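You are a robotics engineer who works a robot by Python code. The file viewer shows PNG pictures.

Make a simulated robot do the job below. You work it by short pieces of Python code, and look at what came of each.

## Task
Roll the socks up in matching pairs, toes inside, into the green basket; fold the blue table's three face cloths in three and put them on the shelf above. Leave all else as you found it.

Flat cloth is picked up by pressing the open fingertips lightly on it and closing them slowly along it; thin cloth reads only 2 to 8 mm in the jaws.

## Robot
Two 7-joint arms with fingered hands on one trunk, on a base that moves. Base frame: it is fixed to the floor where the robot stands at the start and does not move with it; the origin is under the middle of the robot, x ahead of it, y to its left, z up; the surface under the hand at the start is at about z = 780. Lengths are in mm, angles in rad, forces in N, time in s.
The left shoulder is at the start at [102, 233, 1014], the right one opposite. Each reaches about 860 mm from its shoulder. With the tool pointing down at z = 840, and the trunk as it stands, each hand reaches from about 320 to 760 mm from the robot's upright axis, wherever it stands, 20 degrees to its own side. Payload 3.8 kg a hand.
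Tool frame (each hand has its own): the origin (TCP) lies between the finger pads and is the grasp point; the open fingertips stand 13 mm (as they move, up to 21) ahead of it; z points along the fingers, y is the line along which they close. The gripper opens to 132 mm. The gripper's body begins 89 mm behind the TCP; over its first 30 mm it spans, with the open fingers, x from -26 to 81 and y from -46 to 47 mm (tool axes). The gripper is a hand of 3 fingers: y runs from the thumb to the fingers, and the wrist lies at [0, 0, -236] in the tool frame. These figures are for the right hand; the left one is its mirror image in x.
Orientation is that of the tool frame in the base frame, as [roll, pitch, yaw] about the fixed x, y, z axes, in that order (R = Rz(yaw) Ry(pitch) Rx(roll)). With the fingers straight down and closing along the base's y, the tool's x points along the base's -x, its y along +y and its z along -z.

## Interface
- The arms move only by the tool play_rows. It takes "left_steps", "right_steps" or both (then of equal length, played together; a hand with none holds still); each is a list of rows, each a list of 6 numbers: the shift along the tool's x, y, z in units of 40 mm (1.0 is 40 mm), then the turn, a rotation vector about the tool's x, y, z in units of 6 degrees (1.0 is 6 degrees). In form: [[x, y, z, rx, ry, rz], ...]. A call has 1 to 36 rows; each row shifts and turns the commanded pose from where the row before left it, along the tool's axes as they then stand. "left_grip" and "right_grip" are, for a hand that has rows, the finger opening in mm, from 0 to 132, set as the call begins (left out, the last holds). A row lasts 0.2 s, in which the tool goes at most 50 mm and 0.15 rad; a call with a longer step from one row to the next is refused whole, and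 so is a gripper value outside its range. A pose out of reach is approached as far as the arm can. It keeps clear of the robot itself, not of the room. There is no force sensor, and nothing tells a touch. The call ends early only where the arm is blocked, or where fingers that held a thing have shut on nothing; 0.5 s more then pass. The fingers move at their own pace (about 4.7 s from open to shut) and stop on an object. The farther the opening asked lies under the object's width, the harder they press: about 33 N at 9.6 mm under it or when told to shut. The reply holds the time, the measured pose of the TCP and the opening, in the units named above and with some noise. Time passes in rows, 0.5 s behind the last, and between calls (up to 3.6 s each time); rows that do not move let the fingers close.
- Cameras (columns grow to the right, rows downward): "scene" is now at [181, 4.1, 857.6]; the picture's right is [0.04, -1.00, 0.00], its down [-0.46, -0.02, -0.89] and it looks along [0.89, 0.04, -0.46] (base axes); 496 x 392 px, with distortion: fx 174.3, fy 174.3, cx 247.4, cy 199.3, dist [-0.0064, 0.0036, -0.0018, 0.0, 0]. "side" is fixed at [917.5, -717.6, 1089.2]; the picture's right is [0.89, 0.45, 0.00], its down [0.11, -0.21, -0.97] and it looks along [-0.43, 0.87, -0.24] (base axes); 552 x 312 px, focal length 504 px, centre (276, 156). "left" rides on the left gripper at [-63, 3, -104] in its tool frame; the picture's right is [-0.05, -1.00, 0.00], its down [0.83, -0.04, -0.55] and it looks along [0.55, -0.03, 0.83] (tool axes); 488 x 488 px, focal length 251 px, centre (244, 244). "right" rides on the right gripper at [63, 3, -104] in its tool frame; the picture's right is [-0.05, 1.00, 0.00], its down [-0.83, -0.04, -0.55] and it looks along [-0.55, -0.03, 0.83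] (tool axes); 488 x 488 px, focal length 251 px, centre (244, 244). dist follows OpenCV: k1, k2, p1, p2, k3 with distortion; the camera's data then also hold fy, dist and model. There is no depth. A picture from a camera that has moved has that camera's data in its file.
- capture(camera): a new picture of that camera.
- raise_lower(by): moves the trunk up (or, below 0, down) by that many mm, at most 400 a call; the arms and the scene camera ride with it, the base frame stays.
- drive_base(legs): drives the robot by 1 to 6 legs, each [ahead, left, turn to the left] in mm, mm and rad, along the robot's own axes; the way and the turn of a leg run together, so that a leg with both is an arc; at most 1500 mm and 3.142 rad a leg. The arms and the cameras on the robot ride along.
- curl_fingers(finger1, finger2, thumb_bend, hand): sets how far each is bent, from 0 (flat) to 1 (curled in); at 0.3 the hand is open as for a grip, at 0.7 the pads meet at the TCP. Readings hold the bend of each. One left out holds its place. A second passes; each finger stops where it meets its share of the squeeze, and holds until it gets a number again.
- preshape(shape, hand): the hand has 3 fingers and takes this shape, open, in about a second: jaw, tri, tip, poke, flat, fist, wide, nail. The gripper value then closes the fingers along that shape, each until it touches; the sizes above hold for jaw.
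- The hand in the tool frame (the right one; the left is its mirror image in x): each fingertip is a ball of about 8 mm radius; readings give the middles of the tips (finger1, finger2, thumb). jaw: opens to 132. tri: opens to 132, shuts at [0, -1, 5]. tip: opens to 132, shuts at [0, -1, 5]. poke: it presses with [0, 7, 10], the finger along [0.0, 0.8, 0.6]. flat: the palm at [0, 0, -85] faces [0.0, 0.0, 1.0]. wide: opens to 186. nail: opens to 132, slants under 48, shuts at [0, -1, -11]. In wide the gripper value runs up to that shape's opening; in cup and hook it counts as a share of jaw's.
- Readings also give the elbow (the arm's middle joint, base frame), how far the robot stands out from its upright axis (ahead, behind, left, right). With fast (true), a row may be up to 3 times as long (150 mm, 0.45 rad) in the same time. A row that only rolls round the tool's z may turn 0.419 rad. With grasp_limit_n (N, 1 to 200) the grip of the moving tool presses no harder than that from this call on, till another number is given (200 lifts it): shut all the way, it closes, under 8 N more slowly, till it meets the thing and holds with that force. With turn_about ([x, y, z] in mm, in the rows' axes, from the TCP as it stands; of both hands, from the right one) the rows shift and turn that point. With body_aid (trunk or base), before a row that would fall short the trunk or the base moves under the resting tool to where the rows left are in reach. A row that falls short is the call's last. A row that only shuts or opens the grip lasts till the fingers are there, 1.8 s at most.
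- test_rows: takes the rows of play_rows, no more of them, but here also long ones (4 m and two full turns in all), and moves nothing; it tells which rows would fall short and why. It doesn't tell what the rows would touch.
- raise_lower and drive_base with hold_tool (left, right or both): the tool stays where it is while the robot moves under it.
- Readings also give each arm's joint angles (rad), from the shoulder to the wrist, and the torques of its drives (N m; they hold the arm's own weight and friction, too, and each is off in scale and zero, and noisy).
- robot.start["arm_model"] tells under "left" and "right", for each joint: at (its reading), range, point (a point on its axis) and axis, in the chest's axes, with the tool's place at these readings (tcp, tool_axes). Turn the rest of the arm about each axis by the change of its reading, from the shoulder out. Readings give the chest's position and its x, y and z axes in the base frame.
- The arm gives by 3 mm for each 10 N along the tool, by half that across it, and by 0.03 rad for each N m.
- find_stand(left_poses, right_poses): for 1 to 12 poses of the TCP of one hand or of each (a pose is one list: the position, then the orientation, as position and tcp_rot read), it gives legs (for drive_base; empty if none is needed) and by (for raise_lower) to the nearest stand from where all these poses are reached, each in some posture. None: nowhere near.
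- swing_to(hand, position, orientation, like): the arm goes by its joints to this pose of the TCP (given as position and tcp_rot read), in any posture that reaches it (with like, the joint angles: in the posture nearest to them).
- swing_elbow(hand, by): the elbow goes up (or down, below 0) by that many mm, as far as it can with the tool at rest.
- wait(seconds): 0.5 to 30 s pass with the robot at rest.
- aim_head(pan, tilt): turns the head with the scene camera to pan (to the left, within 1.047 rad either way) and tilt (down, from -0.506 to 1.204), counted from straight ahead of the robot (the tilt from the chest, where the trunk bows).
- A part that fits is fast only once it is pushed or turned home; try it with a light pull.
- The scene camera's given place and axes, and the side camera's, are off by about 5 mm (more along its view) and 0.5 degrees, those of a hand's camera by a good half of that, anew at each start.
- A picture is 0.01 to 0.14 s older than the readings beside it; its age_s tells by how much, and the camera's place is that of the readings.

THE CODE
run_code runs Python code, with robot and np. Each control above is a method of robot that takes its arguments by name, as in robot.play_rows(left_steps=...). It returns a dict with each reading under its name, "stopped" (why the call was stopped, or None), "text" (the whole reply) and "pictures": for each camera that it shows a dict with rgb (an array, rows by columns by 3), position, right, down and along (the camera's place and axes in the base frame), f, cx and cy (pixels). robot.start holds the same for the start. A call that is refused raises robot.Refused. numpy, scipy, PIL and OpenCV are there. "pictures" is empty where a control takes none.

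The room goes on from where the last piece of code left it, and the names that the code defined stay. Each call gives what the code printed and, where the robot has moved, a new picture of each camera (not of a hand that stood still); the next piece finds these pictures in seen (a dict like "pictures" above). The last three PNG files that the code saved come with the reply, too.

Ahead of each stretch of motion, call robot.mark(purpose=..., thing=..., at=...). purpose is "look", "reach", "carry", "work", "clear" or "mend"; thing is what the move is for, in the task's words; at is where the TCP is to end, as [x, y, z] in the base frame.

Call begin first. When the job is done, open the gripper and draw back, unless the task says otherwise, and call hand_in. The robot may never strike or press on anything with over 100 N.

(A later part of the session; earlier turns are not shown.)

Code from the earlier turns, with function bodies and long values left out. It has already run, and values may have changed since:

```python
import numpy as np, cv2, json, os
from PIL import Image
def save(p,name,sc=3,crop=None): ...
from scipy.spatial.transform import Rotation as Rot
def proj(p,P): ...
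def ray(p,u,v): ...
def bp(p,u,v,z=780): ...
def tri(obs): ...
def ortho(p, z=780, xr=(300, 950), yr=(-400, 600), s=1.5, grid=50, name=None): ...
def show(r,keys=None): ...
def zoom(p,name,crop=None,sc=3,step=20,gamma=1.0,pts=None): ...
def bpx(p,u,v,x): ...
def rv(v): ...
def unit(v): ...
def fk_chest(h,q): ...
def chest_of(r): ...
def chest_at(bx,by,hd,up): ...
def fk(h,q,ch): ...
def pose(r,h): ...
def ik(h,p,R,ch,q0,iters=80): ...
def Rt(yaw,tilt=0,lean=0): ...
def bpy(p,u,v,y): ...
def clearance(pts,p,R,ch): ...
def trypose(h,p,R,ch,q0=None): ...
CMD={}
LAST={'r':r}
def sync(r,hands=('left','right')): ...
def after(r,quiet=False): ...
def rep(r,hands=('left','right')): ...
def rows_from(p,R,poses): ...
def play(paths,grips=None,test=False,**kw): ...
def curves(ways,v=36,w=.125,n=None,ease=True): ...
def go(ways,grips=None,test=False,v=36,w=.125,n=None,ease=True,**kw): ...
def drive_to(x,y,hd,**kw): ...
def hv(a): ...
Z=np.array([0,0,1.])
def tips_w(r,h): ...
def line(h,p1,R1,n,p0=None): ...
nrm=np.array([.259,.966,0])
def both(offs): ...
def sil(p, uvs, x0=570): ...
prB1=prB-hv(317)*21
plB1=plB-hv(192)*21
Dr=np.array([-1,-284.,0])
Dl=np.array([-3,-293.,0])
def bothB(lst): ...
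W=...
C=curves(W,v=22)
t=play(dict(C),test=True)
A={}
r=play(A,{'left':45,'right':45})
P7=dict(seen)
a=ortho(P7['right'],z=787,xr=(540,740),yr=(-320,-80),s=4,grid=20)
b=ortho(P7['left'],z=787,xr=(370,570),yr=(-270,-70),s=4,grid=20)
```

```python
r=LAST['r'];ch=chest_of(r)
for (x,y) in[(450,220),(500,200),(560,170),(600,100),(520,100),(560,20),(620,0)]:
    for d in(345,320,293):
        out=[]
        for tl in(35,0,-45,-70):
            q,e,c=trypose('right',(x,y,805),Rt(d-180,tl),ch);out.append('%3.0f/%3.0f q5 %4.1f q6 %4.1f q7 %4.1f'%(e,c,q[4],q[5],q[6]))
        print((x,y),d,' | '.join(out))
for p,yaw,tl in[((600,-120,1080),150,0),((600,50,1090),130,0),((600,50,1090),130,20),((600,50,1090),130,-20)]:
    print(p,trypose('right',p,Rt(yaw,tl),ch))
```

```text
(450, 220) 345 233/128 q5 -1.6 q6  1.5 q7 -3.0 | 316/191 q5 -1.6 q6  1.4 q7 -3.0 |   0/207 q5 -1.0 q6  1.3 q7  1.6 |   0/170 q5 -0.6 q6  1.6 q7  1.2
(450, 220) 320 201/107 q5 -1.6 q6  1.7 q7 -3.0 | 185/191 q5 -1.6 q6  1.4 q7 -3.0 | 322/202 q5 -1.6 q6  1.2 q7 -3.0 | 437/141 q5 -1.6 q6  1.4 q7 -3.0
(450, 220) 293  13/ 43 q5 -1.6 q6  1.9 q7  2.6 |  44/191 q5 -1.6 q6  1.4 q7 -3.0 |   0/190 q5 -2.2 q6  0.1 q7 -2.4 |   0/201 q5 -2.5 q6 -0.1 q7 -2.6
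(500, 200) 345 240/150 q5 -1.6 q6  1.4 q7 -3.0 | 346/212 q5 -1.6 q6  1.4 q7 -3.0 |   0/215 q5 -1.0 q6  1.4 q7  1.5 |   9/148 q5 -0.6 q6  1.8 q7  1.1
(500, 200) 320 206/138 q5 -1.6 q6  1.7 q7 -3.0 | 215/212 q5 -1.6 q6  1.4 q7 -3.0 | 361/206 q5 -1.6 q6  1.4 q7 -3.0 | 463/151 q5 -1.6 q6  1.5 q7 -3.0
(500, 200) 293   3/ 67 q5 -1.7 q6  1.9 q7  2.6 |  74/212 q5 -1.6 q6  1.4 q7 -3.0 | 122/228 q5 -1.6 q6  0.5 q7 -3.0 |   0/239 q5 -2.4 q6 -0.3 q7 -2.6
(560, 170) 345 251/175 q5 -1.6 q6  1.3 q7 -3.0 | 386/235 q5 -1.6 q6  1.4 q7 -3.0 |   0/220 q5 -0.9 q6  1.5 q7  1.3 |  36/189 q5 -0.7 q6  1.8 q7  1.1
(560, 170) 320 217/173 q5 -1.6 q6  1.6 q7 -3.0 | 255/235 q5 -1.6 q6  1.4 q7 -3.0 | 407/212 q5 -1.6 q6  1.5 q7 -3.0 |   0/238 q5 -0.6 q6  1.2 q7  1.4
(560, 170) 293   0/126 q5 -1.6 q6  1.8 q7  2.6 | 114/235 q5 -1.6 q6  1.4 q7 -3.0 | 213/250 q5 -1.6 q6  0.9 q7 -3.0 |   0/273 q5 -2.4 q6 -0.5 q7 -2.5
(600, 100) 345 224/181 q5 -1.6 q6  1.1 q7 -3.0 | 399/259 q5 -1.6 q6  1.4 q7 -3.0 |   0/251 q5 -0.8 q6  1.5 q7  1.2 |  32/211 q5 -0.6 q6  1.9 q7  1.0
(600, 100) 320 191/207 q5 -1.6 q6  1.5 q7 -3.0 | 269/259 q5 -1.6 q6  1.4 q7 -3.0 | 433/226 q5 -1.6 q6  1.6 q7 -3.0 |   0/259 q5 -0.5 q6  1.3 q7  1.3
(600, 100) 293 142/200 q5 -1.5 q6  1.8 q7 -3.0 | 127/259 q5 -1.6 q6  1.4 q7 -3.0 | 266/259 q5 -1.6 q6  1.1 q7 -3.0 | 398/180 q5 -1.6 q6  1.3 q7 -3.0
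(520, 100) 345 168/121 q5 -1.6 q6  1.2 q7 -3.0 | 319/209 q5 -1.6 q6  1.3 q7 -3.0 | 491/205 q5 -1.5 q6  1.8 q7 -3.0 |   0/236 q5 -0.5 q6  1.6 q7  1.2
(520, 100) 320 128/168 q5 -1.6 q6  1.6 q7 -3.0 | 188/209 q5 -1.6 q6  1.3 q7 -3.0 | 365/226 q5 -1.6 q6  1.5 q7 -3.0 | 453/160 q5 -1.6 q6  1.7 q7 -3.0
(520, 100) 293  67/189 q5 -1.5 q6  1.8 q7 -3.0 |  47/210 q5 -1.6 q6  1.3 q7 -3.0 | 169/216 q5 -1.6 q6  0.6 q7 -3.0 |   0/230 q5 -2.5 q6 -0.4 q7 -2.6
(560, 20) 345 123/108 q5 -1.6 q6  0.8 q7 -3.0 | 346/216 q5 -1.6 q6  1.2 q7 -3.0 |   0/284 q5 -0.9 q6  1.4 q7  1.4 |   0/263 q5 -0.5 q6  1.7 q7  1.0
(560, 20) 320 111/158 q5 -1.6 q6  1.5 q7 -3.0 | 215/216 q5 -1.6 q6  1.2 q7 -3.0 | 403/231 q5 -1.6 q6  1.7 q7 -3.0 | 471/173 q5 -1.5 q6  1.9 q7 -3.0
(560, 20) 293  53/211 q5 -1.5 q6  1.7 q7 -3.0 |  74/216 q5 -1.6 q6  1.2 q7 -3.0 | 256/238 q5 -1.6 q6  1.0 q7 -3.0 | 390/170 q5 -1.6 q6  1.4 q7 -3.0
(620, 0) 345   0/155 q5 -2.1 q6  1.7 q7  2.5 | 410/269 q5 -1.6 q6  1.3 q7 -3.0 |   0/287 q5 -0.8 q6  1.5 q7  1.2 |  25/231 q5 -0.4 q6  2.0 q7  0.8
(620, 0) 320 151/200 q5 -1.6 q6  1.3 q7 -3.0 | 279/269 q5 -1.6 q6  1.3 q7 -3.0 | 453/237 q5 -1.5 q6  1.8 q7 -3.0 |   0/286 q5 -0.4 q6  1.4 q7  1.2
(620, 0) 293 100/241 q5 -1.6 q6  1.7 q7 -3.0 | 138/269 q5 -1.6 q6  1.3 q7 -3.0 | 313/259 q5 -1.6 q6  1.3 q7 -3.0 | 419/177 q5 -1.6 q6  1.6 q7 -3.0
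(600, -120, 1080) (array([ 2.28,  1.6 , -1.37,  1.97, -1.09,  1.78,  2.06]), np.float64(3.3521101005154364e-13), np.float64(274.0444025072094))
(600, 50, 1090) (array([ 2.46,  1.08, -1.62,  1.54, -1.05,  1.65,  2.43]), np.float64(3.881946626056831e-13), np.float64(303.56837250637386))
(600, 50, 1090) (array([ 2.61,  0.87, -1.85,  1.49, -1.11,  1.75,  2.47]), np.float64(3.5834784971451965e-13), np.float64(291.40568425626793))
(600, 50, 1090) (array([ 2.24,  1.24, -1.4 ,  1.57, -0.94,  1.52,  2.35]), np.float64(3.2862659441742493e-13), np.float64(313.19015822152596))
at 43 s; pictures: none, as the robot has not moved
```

```python
QN={'right':np.array([1.7,1.0,-1.25,1.5,-1.55,1.45,0.]),'left':np.array([1.7,.8,-1.2,1.8,-1.7,1.55,0.])}
def trypose(h,p,R,ch,q0=None):
    best=None;p=np.array(p,float)
    if q0 is None:
        c=[]
        for q7 in(-2.4,-1.2,0,1.2,2.4):
            qq=QN[h].copy();qq[6]=q7;c.append((Rot.from_matrix(fk(h,qq,ch)[1].T@R).magnitude(),qq))
        seeds=[a[1] for a in sorted(c,key=lambda a:a[0])[:2]]
    else: seeds=[q0]
    for qq in seeds:
        o=ik(h,p,R,ch,qq,60)
        if best is None or o[1]+300*o[2]<best[1]+300*best[2]-1:best=o
        if o[1]+300*o[2]<1:break
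    return best[0],best[1]+300*best[2],clearance(best[3],p,R,ch)
for (x,y) in[(450,220),(500,200),(560,170),(600,100),(520,100),(560,20)]:
    for d in(345,320,293):
        out=[]
        for tl in(35,0,-45,-70):
            q,e,c=trypose('right',(x,y,805),Rt(d-180,tl),ch);out.append('%3.0f/%3.0f q4 %3.1f q6 %4.1f q7 %4.1f'%(e,c,q[3],q[5],q[6]))
        print((x,y),d,' | '.join(out))
```

```text
(450, 220) 345   0/129 q4 1.2 q6  1.6 q7  2.5 |   0/191 q4 1.4 q6  1.4 q7  2.2 |   0/207 q4 1.1 q6  1.3 q7  1.6 |   0/169 q4 0.6 q6  1.6 q7  1.2
(450, 220) 320   0/106 q4 0.8 q6  1.7 q7  2.6 |   0/191 q4 1.4 q6  1.4 q7  2.7 |   0/228 q4 1.5 q6  1.0 q7  2.2 |   0/211 q4 1.3 q6  1.0 q7  1.7
(450, 220) 293  16/ 68 q4 0.4 q6  1.9 q7  2.7 |  14/153 q4 1.3 q6  1.8 q7  3.0 |   0/143 q4 1.8 q6  1.4 q7  2.7 |   0/198 q4 1.8 q6  0.3 q7  2.4
(500, 200) 345   0/151 q4 1.3 q6  1.6 q7  2.5 |   0/212 q4 1.4 q6  1.4 q7  2.1 |   0/215 q4 0.9 q6  1.4 q7  1.5 |   9/149 q4 0.1 q6  1.9 q7  1.1
(500, 200) 320   0/138 q4 0.9 q6  1.7 q7  2.6 |   0/212 q4 1.4 q6  1.4 q7  2.6 |   0/243 q4 1.4 q6  1.0 q7  2.0 |   0/220 q4 1.2 q6  1.1 q7  1.6
(500, 200) 293   3/ 67 q4 0.2 q6  1.9 q7  2.6 |  18/203 q4 1.4 q6  1.5 q7  3.0 |   0/210 q4 1.8 q6  1.0 q7  2.8 |   0/226 q4 1.7 q6  0.4 q7  2.1
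(560, 170) 345   0/178 q4 1.4 q6  1.6 q7  2.4 |   0/235 q4 1.4 q6  1.4 q7  2.0 |   0/220 q4 0.7 q6  1.5 q7  1.3 |  35/189 q4 0.4 q6  1.8 q7  1.1
(560, 170) 320   0/172 q4 1.1 q6  1.6 q7  2.6 |   0/235 q4 1.4 q6  1.4 q7  2.4 |   0/253 q4 1.3 q6  1.1 q7  1.9 |   0/229 q4 1.0 q6  1.3 q7  1.5
(560, 170) 293   0/126 q4 0.5 q6  1.8 q7  2.6 |   0/234 q4 1.4 q6  1.4 q7  2.9 |   0/258 q4 1.7 q6  0.7 q7  2.6 |   0/248 q4 1.6 q6  0.6 q7  1.9
(600, 100) 345   0/184 q4 1.7 q6  1.6 q7  2.5 |   0/259 q4 1.5 q6  1.4 q7  2.0 |   0/251 q4 0.9 q6  1.6 q7  1.2 |  30/193 q4 0.1 q6  2.0 q7  1.0
(600, 100) 320   0/207 q4 1.4 q6  1.6 q7  2.7 |   0/259 q4 1.5 q6  1.4 q7  2.4 |   0/275 q4 1.3 q6  1.2 q7  1.7 |   0/251 q4 1.0 q6  1.4 q7  1.4
(600, 100) 293   0/200 q4 1.0 q6  1.6 q7  2.8 |   0/258 q4 1.5 q6  1.4 q7  2.9 |   0/282 q4 1.7 q6  0.7 q7  2.3 |   0/270 q4 1.6 q6  0.7 q7  1.7
(520, 100) 345   0/122 q4 1.8 q6  1.6 q7  2.7 |   0/210 q4 1.8 q6  1.4 q7  2.2 |   0/263 q4 1.3 q6  1.4 q7  1.5 |   0/235 q4 0.9 q6  1.6 q7  1.2
(520, 100) 320   0/168 q4 1.5 q6  1.6 q7  2.9 |   0/210 q4 1.8 q6  1.4 q7  2.7 |   0/249 q4 1.7 q6  1.0 q7  2.0 |   0/258 q4 1.4 q6  1.1 q7  1.5
(520, 100) 293   0/184 q4 1.2 q6  1.5 q7  3.0 |  19/199 q4 1.8 q6  1.8 q7  3.0 |   0/217 q4 2.0 q6  0.7 q7  2.7 |   0/230 q4 1.9 q6  0.5 q7  1.9
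(560, 20) 345   0/109 q4 2.1 q6  1.7 q7  2.7 |   0/216 q4 1.9 q6  1.4 q7  2.1 |   0/284 q4 1.4 q6  1.4 q7  1.4 |   0/262 q4 1.0 q6  1.7 q7  1.1
(560, 20) 320   0/158 q4 1.8 q6  1.6 q7  2.9 |   0/216 q4 1.9 q6  1.4 q7  2.6 |   0/266 q4 1.7 q6  1.1 q7  1.8 |   0/280 q4 1.4 q6  1.3 q7  1.4
(560, 20) 293  10/206 q4 1.6 q6  1.3 q7  3.0 |  13/216 q4 1.9 q6  1.5 q7  3.0 |   0/238 q4 2.0 q6  0.6 q7  2.3 |   0/252 q4 1.8 q6  0.7 q7  1.6
at 43 s; pictures: none, as the robot has not moved
```

```python
d0=hv(138);o0=np.array([704,-256,0.])
pg=o0+d0*47+Z*795.5
robot.mark(purpose="reach",thing="the toes of the white pair",at=[float(v) for v in pg])
W={'right':[(np.array([668,-224,856.]),Rt(260)),(np.array([669,-224,850.]),Rt(195)),(pg+Z*35,Rt(140,-2)),(pg+Z*20,Rt(138,-3))],
   'left':[(np.array([450,-20,930.]),Rt(190)),(np.array([450,200,960.]),Rt(185)),(np.array([450,380,960.]),Rt(180)),(np.array([450,390,960.]),Rt(180))]}
C=curves(W,w=.14);print(len(C['right']));t=play(dict(C),test=True)
if 'every row is in reach' in t['text']:
    r=play(C,{'right':82,'left':100});rep(r)
```

```text
25
every row is in reach
left fingertips at the last pose, as now bent (base frame): [[419.0, 402.0, 954.0], [419.0, 378.0, 955.0], [480.0, 390.0, 956.0]]
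right fingertips at the last pose, as now bent (base frame): [[636.0, -213.0, 812.0], [653.0, -195.0, 812.0], [690.0, -245.0, 810.0]]
left t 48.8 pos [449.1 389.5 960.3] err [-0.9 -0.5  0.3] rot [-0.09  0.11  0.01] w 97.8 tips [[-12.1, 58.3, 5.4], [11.9, 58.3, 4.9], [0.0, -58.3, 4.2]] 
    q [1.817, 1.045, -1.063, 1.41, -1.539, 1.766, 0.173] tq [15.61, 5.23, 6.68, 0.12, -0.18, -0.08, 0.05] elb [157.2, 409.9, 1138.0]
right t 48.8 pos [ 667.9 -225.   815. ] err [-1.17 -0.45 -0.5 ] rot [ 0.1  -0.02  0.3 ] w 81.4 tips [[11.2, 48.9, 5.4], [-11.8, 48.3, 5.4], [-0.1, -49.9, 4.1]] 
    q [1.398, 1.78, -1.309, 1.991, -1.447, 1.147, 1.89] tq [7.38, 8.11, 6.18, 0.21, -0.06, -0.07, -0.04] elb [543.1, -474.0, 1166.9]
at 49 s; pictures: scene, right, left, side
```

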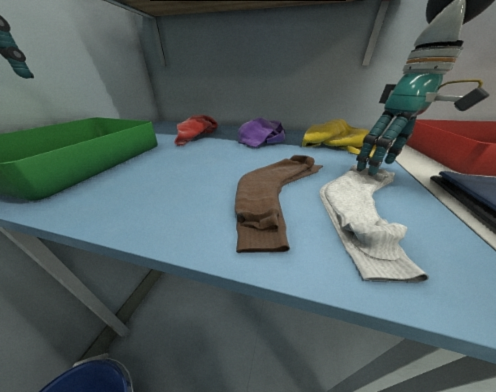

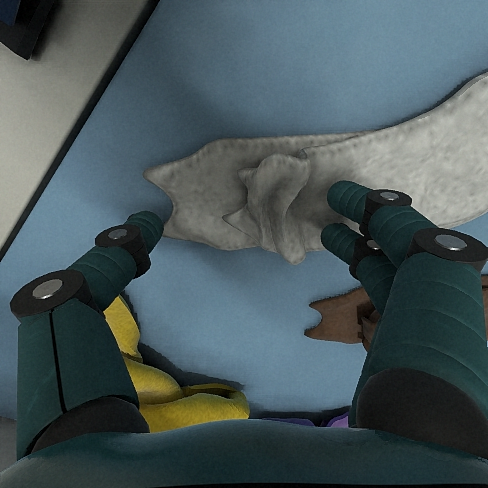

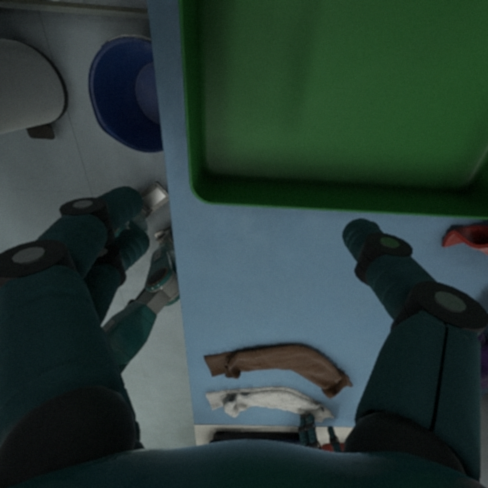

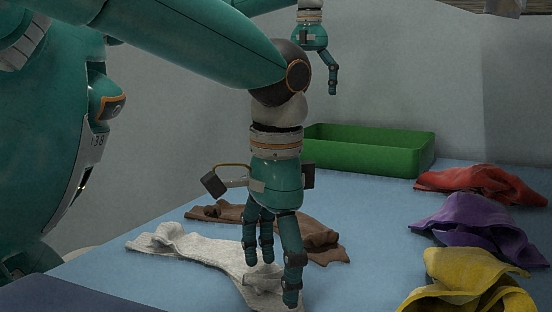

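```python
P8=dict(seen)
def tips_at(p,R,w):
    return np.array([[12,w/2+8,5],[-12,w/2+8,5],[0,-w/2-9,4]])@R.T+p
T=tips_at(pg,Rt(138,-3),82);T[:,2]=784;print(T)
zoom(P8['right'],'a.png',crop=(100,100,420,290),sc=4,gamma=.9,pts=T)
print(tri([(P7['right'],316,150),(P8['right'],163,234)]),tri([(P7['right'],256,170),(P8['right'],223,219)]))
ortho(P8['right'],z=783,xr=(560,760),yr=(-320,-100),s=4,grid=20,name='b.png');
```

```text
[[ 624.48 -200.55  784.  ]
 [ 640.54 -182.72  784.  ]
 [ 706.02 -257.82  784.  ]]
(array([ 719.09, -244.84,  779.43]), [0.0850067844366532, 0.08500678443663999]) (array([ 682.38, -224.9 ,  783.45]), [0.8829712387141837, 0.882971238714275])
at 49 s; pictures: a.png, b.png
```

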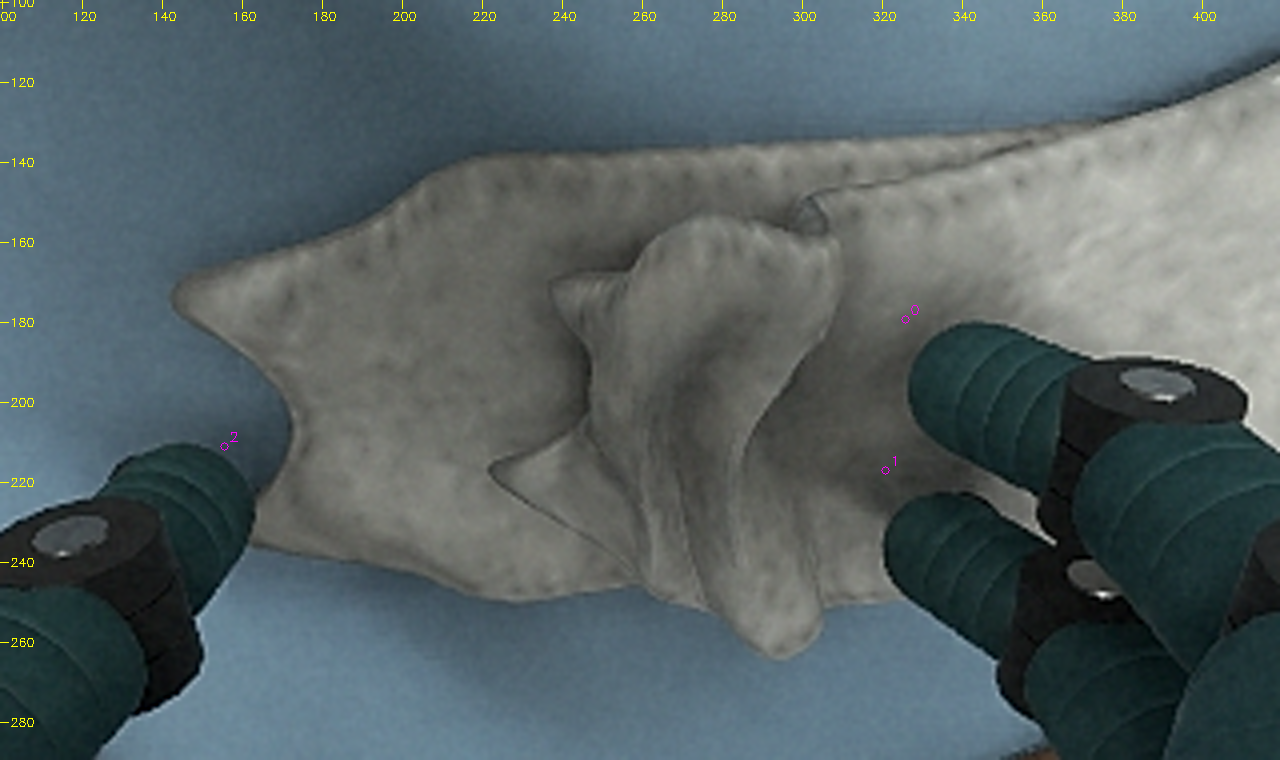

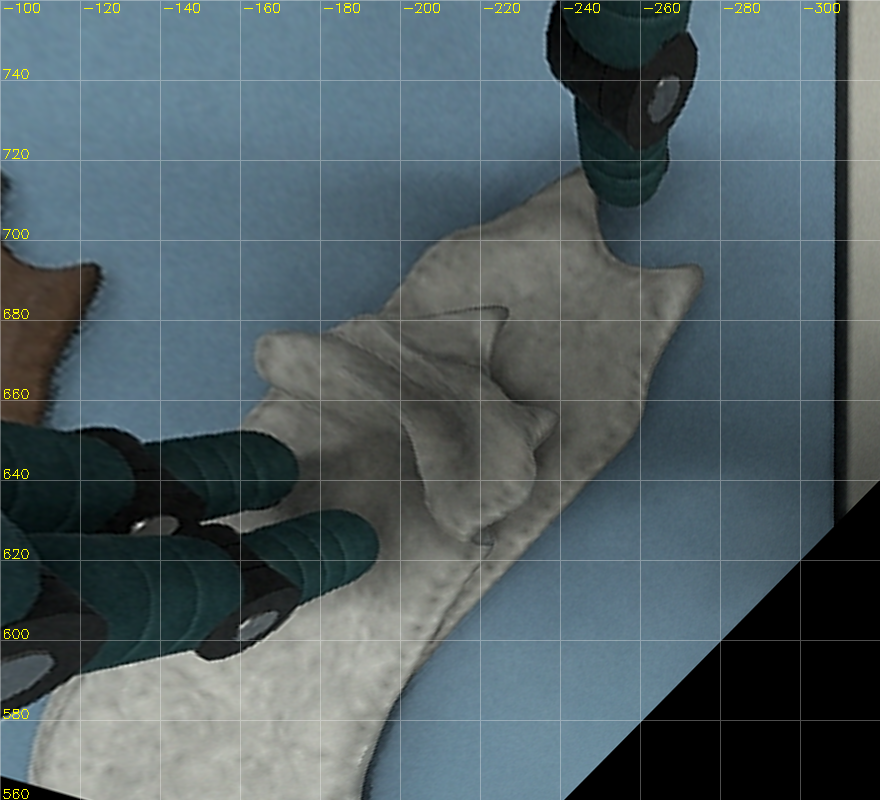

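```python
pg=o0+d0*47+np.array([-1,-1.5,0])+Z*794.5
r=go({'right':[(pg,Rt(138,-3))]},v=9);rep(r,['right'])
A=line('right',pg+d0*28+Z*.3,Rt(138,-5),10);keep=CMD['right'];CMD['right']=A[-1]
A+=line('right',pg+d0*38+Z*2,Rt(138,-6),4);CMD['right']=keep
A+=[A[-1]]*2
r=play({'right':A},{'right':0},grasp_limit_n=12);rep(r,['right'])
```

```text
right t 49.8 pos [ 667.2 -226.3  797.1] err [-0.87 -0.25  2.6 ] rot [ 0.33 -0.18  0.17] w 81.4 tips [[11.2, 48.9, 5.4], [-11.8, 48.3, 5.4], [-0.1, -49.9, 4.1]] 
    q [1.365, 1.759, -1.321, 1.983, -1.482, 1.107, 1.897] tq [5.86, 6.66, 4.41, 0.25, -0.2, -0.12, 0.02] elb [547.0, -472.0, 1160.1]
right t 53.4 pos [ 638.7 -200.2  799. ] err [-1.13  0.42  2.5 ] rot [ 0.06 -0.01  0.12] w 8.5 tips [[12.0, 1.9, 6.6], [-12.0, 4.3, 6.4], [0.1, -24.8, 4.3]] 
    q [1.367, 1.738, -1.3, 2.049, -1.461, 1.103, 1.969] tq [5.98, 7.9, 4.46, -0.13, -0.36, 0.14, -0.03] elb [550.1, -467.9, 1157.0]
at 54 s; pictures: scene, right, side
```

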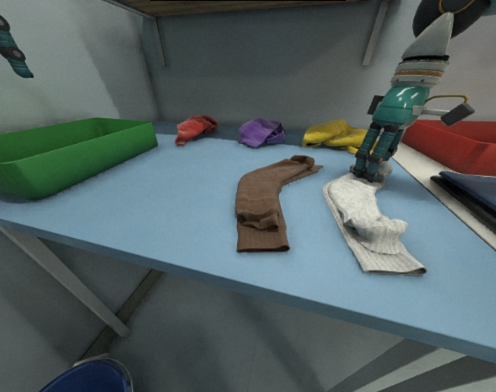

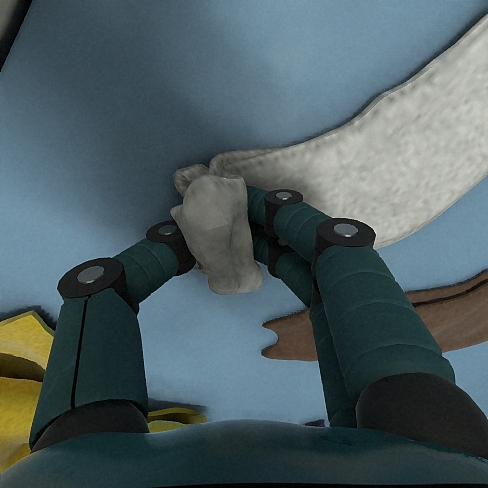

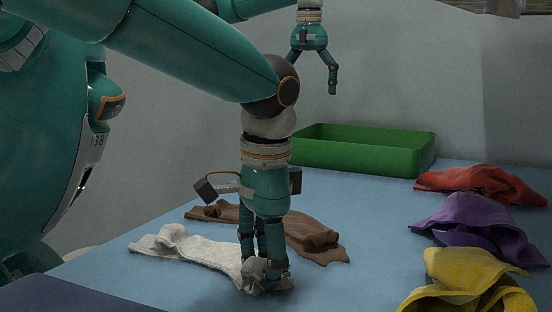

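```python
P9=dict(seen)
a=zoom(P9['right'],None,crop=(140,130,330,310),sc=5,gamma=.7)
b=zoom(P9['side'],None,crop=(220,222,315,312),sc=10,gamma=.7)
Image.fromarray(np.hstack([a,b])).save('a.png')
```

```text
at 54 s; pictures: a.png
```

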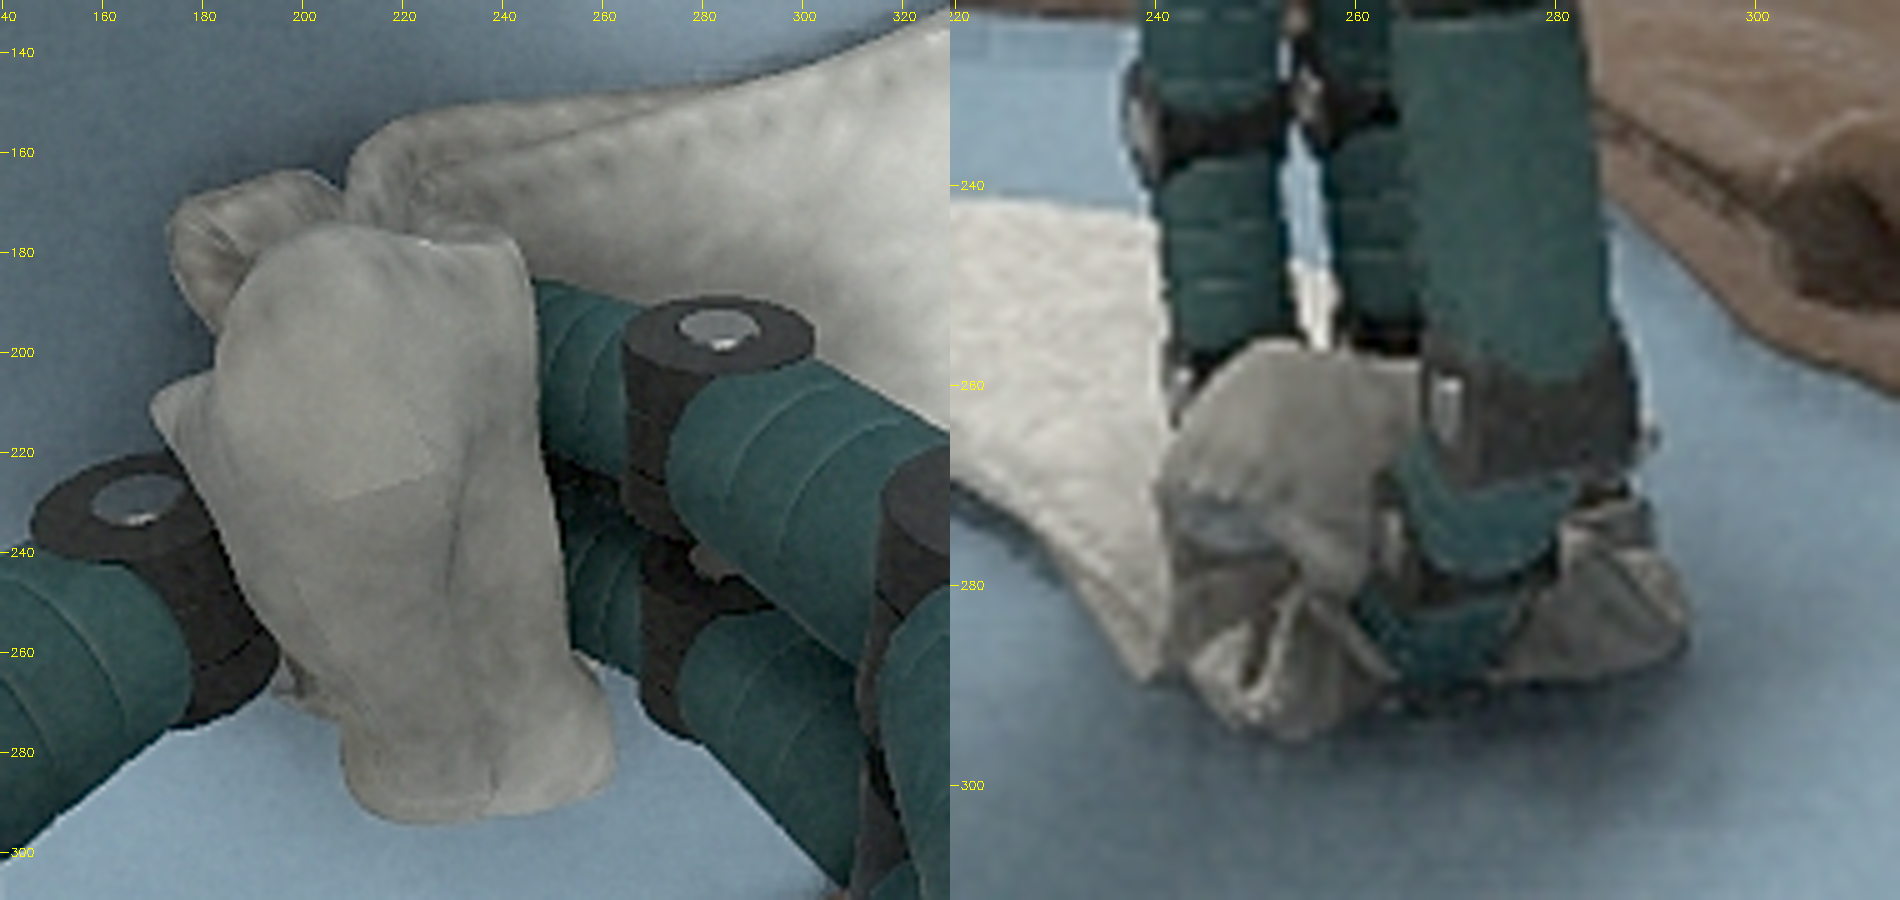

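```python
robot.mark(purpose="carry",thing="the white pair, turned over onto the free part of the table",at=[440,225,815])
p,R=CMD['right']
r=go({'right':[(p+d0*6+Z*40,Rt(138,-6)),(p+d0*45+Z*130,Rt(140,-4))]},v=26);rep(r,['right'])
```

```text
right t 55.5 pos [ 605.1 -170.7  926.7] err [-1.29 -0.19  0.2 ] rot [-0.33  0.1   0.18] w 0.3 tips [[11.9, 1.1, 5.4], [-11.9, 1.0, 6.3], [0.1, -18.4, 4.4]] 
    q [1.571, 1.794, -1.089, 2.18, -1.281, 1.429, 2.096] tq [7.86, 5.36, 6.14, -0.35, -0.09, 0.11, -0.08] elb [541.0, -470.1, 1187.1]
at 56 s; pictures: scene, right, side
```

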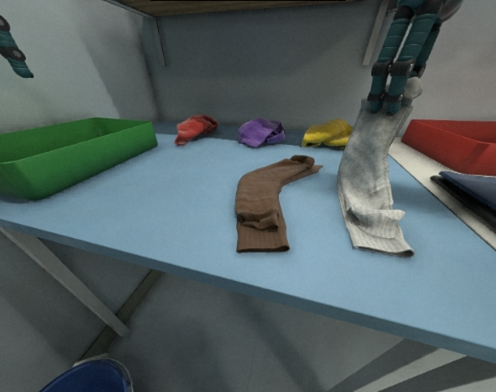

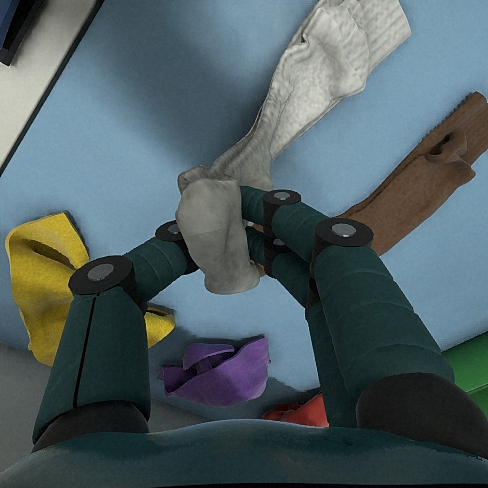

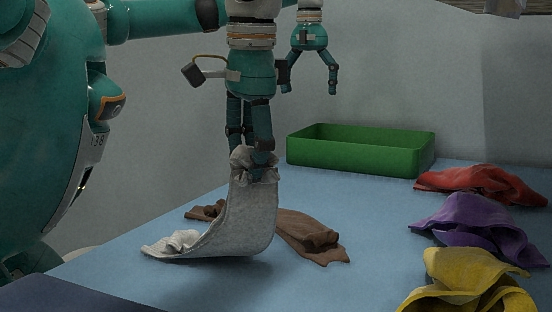

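```python
W={'right':[(np.array([575,-165,1030.]),Rt(145,-2)),(np.array([575,-120,1105.]),Rt(150,0)),(np.array([640,90,1110.]),Rt(160,0))]}
C=curves(W,v=30);t=play(dict(C),test=True)
if 'every row is in reach' in t['text']:
    r=play(C);rep(r,['right'])
robot.capture(camera='left');
```

```text
every row is in reach
right fingertips at the last pose, as now bent (base frame): [[634.0, 79.0, 1104.0], [643.0, 102.0, 1104.0], [657.0, 83.0, 1105.0]]
right t 59.4 pos [ 639.3   90.4 1109.3] err [-0.7  0.4 -0.7] rot [0.09 0.29 0.29] w 0.3 tips [[11.1, 0.3, 5.2], [-11.8, 1.2, 5.1], [0.1, -18.4, 4.4]] 
    q [2.316, 0.902, -1.391, 1.185, -1.216, 1.84, 1.799] tq [15.79, 3.23, 5.77, -0.43, -0.15, -0.02, -0.05] elb [576.2, -187.1, 1258.1]
at 60 s; pictures: scene, right, side
```

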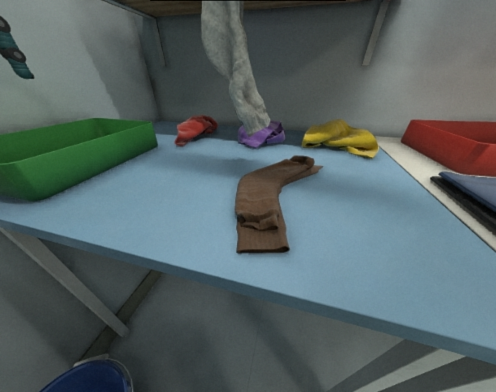

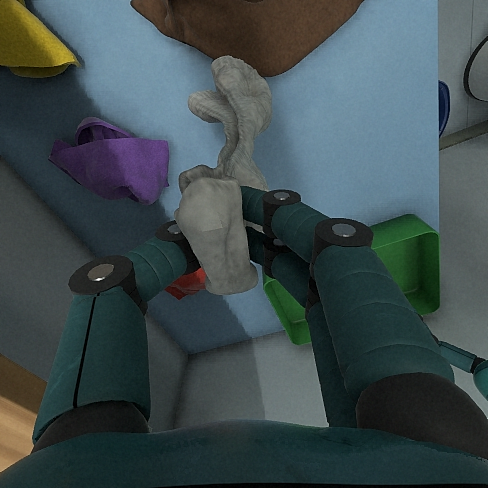

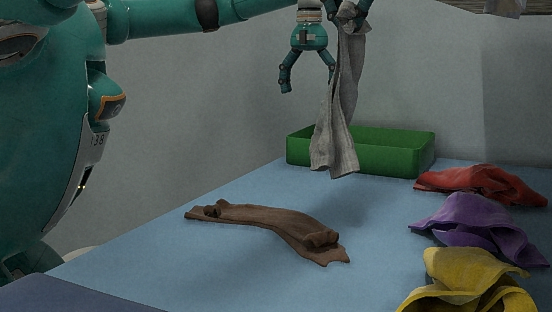

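```python
def caps(*cs):
    return {c:robot.capture(camera=c)['pictures'][c] for c in cs}
P10=caps('scene','side','left','right')
a=zoom(P10['side'],None,crop=(280,0,400,190),sc=5,gamma=.7)
b=zoom(P10['scene'],None,crop=(180,0,300,190),sc=5,gamma=.7)
Image.fromarray(np.hstack([a,b])).save('a.png')
zoom(P10['right'],'b.png',crop=(150,30,320,220),sc=5,gamma=.7)
zoom(P10['left'],'c.png',sc=2,gamma=.7);
```

```text
at 62 s; pictures: a.png, b.png, c.png
```

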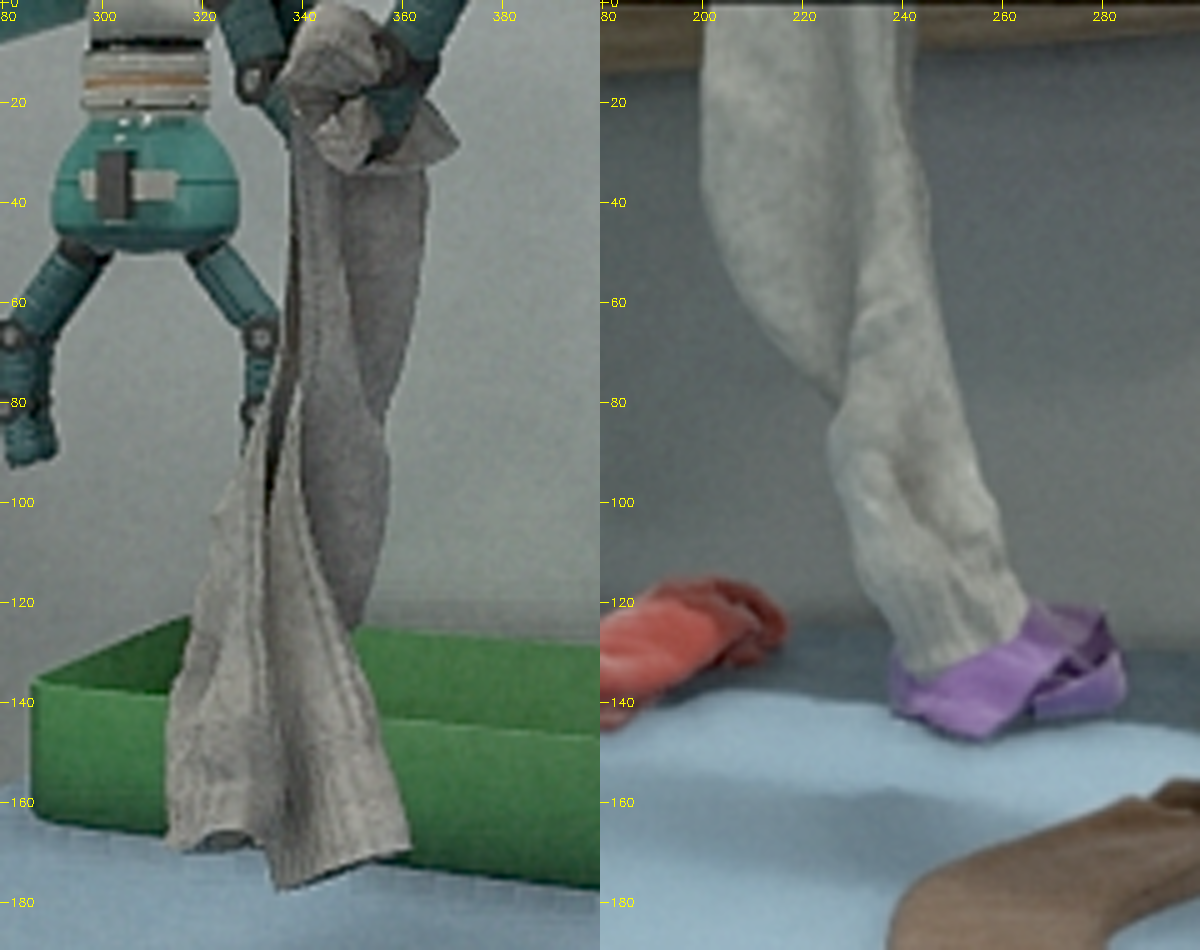

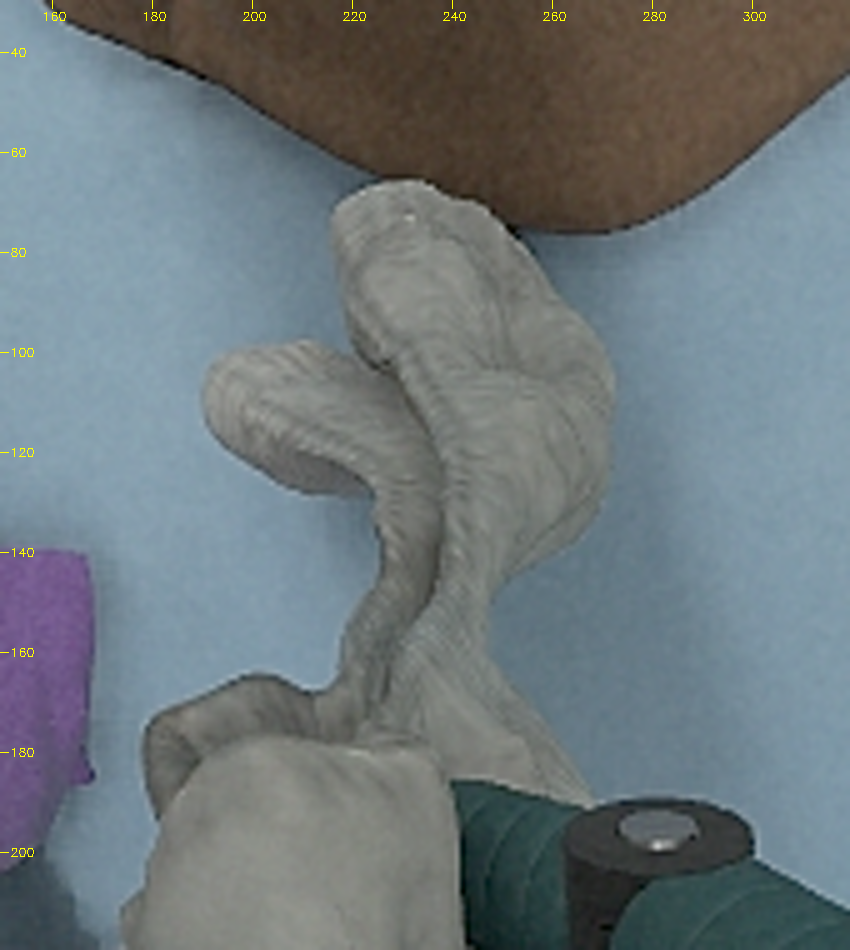

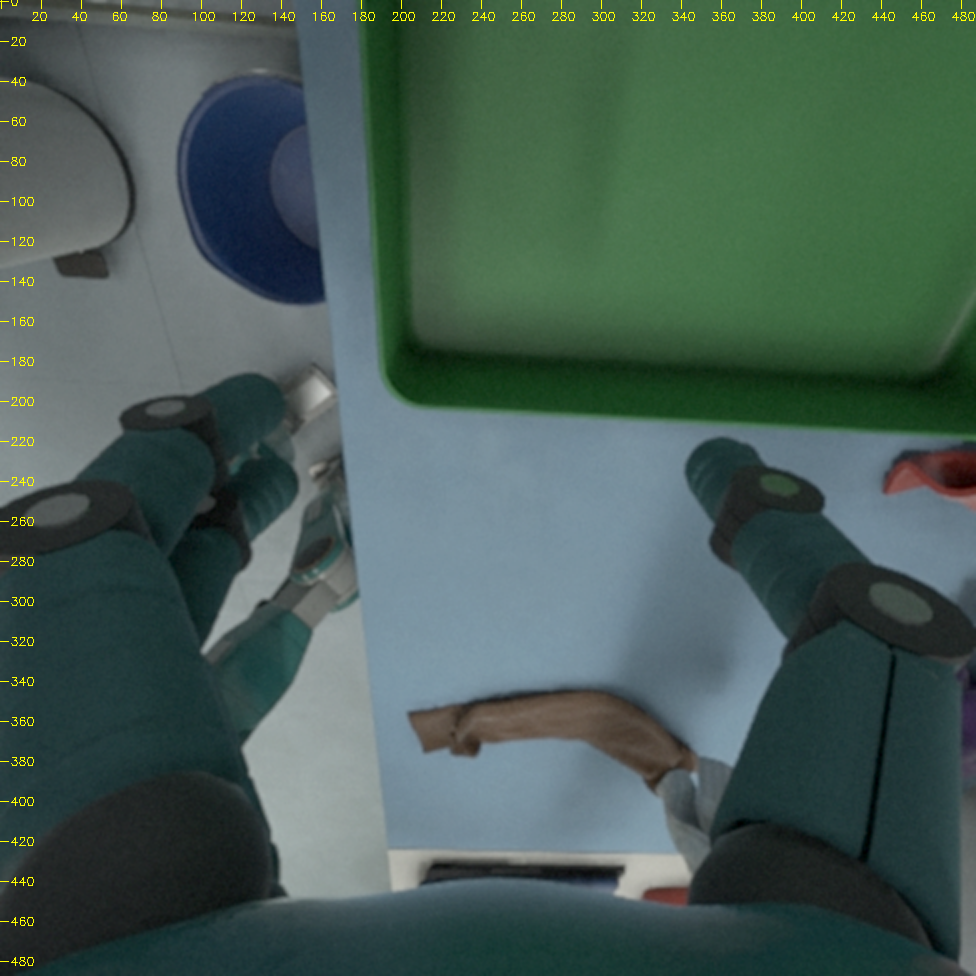

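```python
W={'right':[(np.array([678,95,1055.]),Rt(163)),(np.array([655,108,1015.]),Rt(165)),(np.array([598,137,950.]),Rt(168)),(np.array([520,178,872.]),Rt(172)),(np.array([440,215,818.]),Rt(175))]}
C=curves(W,v=22);t=play(dict(C),test=True)
if 'every row is in reach' in t['text']:
    r=play(C);rep(r,['right'])
P11=caps('left')
zoom(P11['left'],'a.png',crop=(140,180,420,400),sc=4,gamma=.7);
```

```text
every row is in reach
right fingertips at the last pose, as now bent (base frame): [[439.0, 203.0, 813.0], [440.0, 227.0, 813.0], [458.0, 213.0, 813.0]]
right t 67.0 pos [439.5 215.2 818.1] err [-0.5  0.2  0.1] rot [0.09 0.11 0.23] w 0.5 tips [[11.1, 0.3, 5.2], [-12.0, 0.0, 5.4], [0.2, -18.0, 4.3]] 
    q [1.997, 0.408, -1.538, 1.41, -1.497, 1.34, 2.115] tq [16.37, 3.89, 6.81, 0.54, 0.04, 0.08, -0.07] elb [539.8, -58.0, 1120.0]
at 67 s; pictures: scene, right, side, a.png
```

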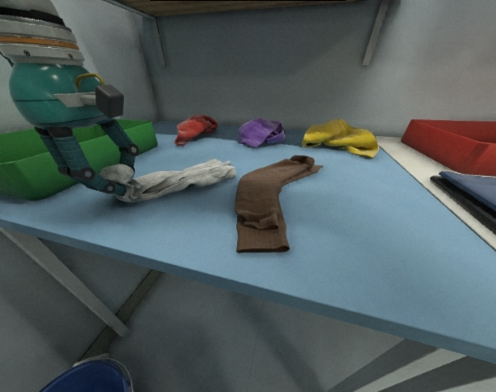

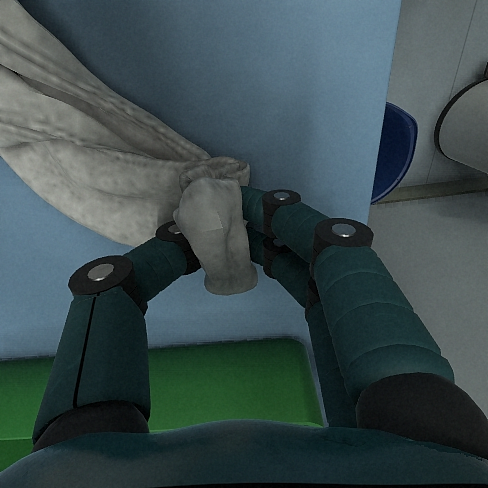

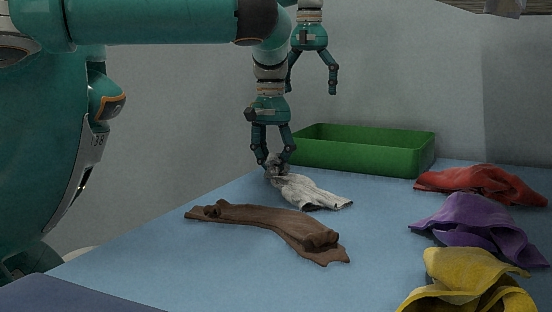

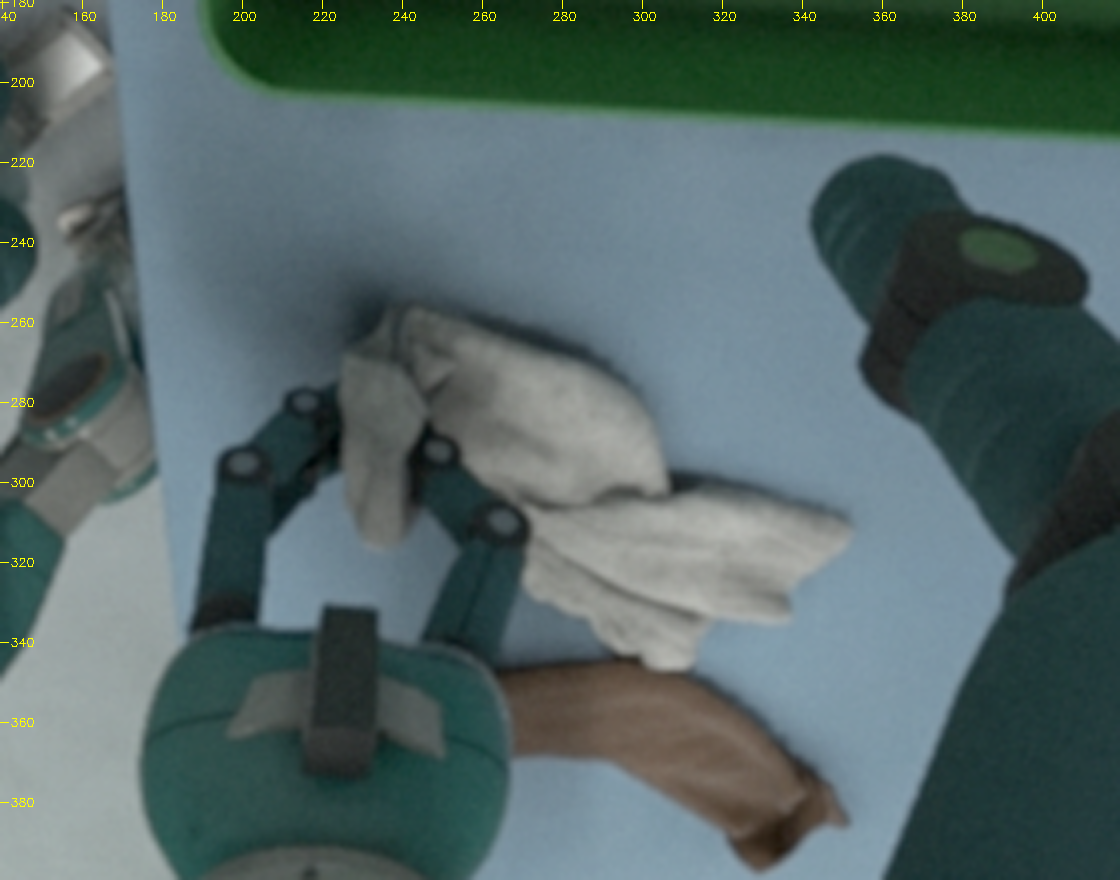

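```python
P11.update(seen)
a=ortho(P11['left'],z=788,xr=(380,720),yr=(0,320),s=2.5,grid=20)
b=ortho(P11['right'],z=788,xr=(380,720),yr=(0,320),s=2.5,grid=20)
Image.fromarray(np.hstack([a,b])).save('a.png')
a=zoom(P11['side'],None,crop=(245,135,365,220),sc=7,gamma=.8)
b=zoom(P11['scene'],None,crop=(90,140,260,225),sc=5,gamma=1)
Image.fromarray(a).save('b.png');Image.fromarray(b).save('c.png')
```

```text
at 67 s; pictures: a.png, b.png, c.png
```

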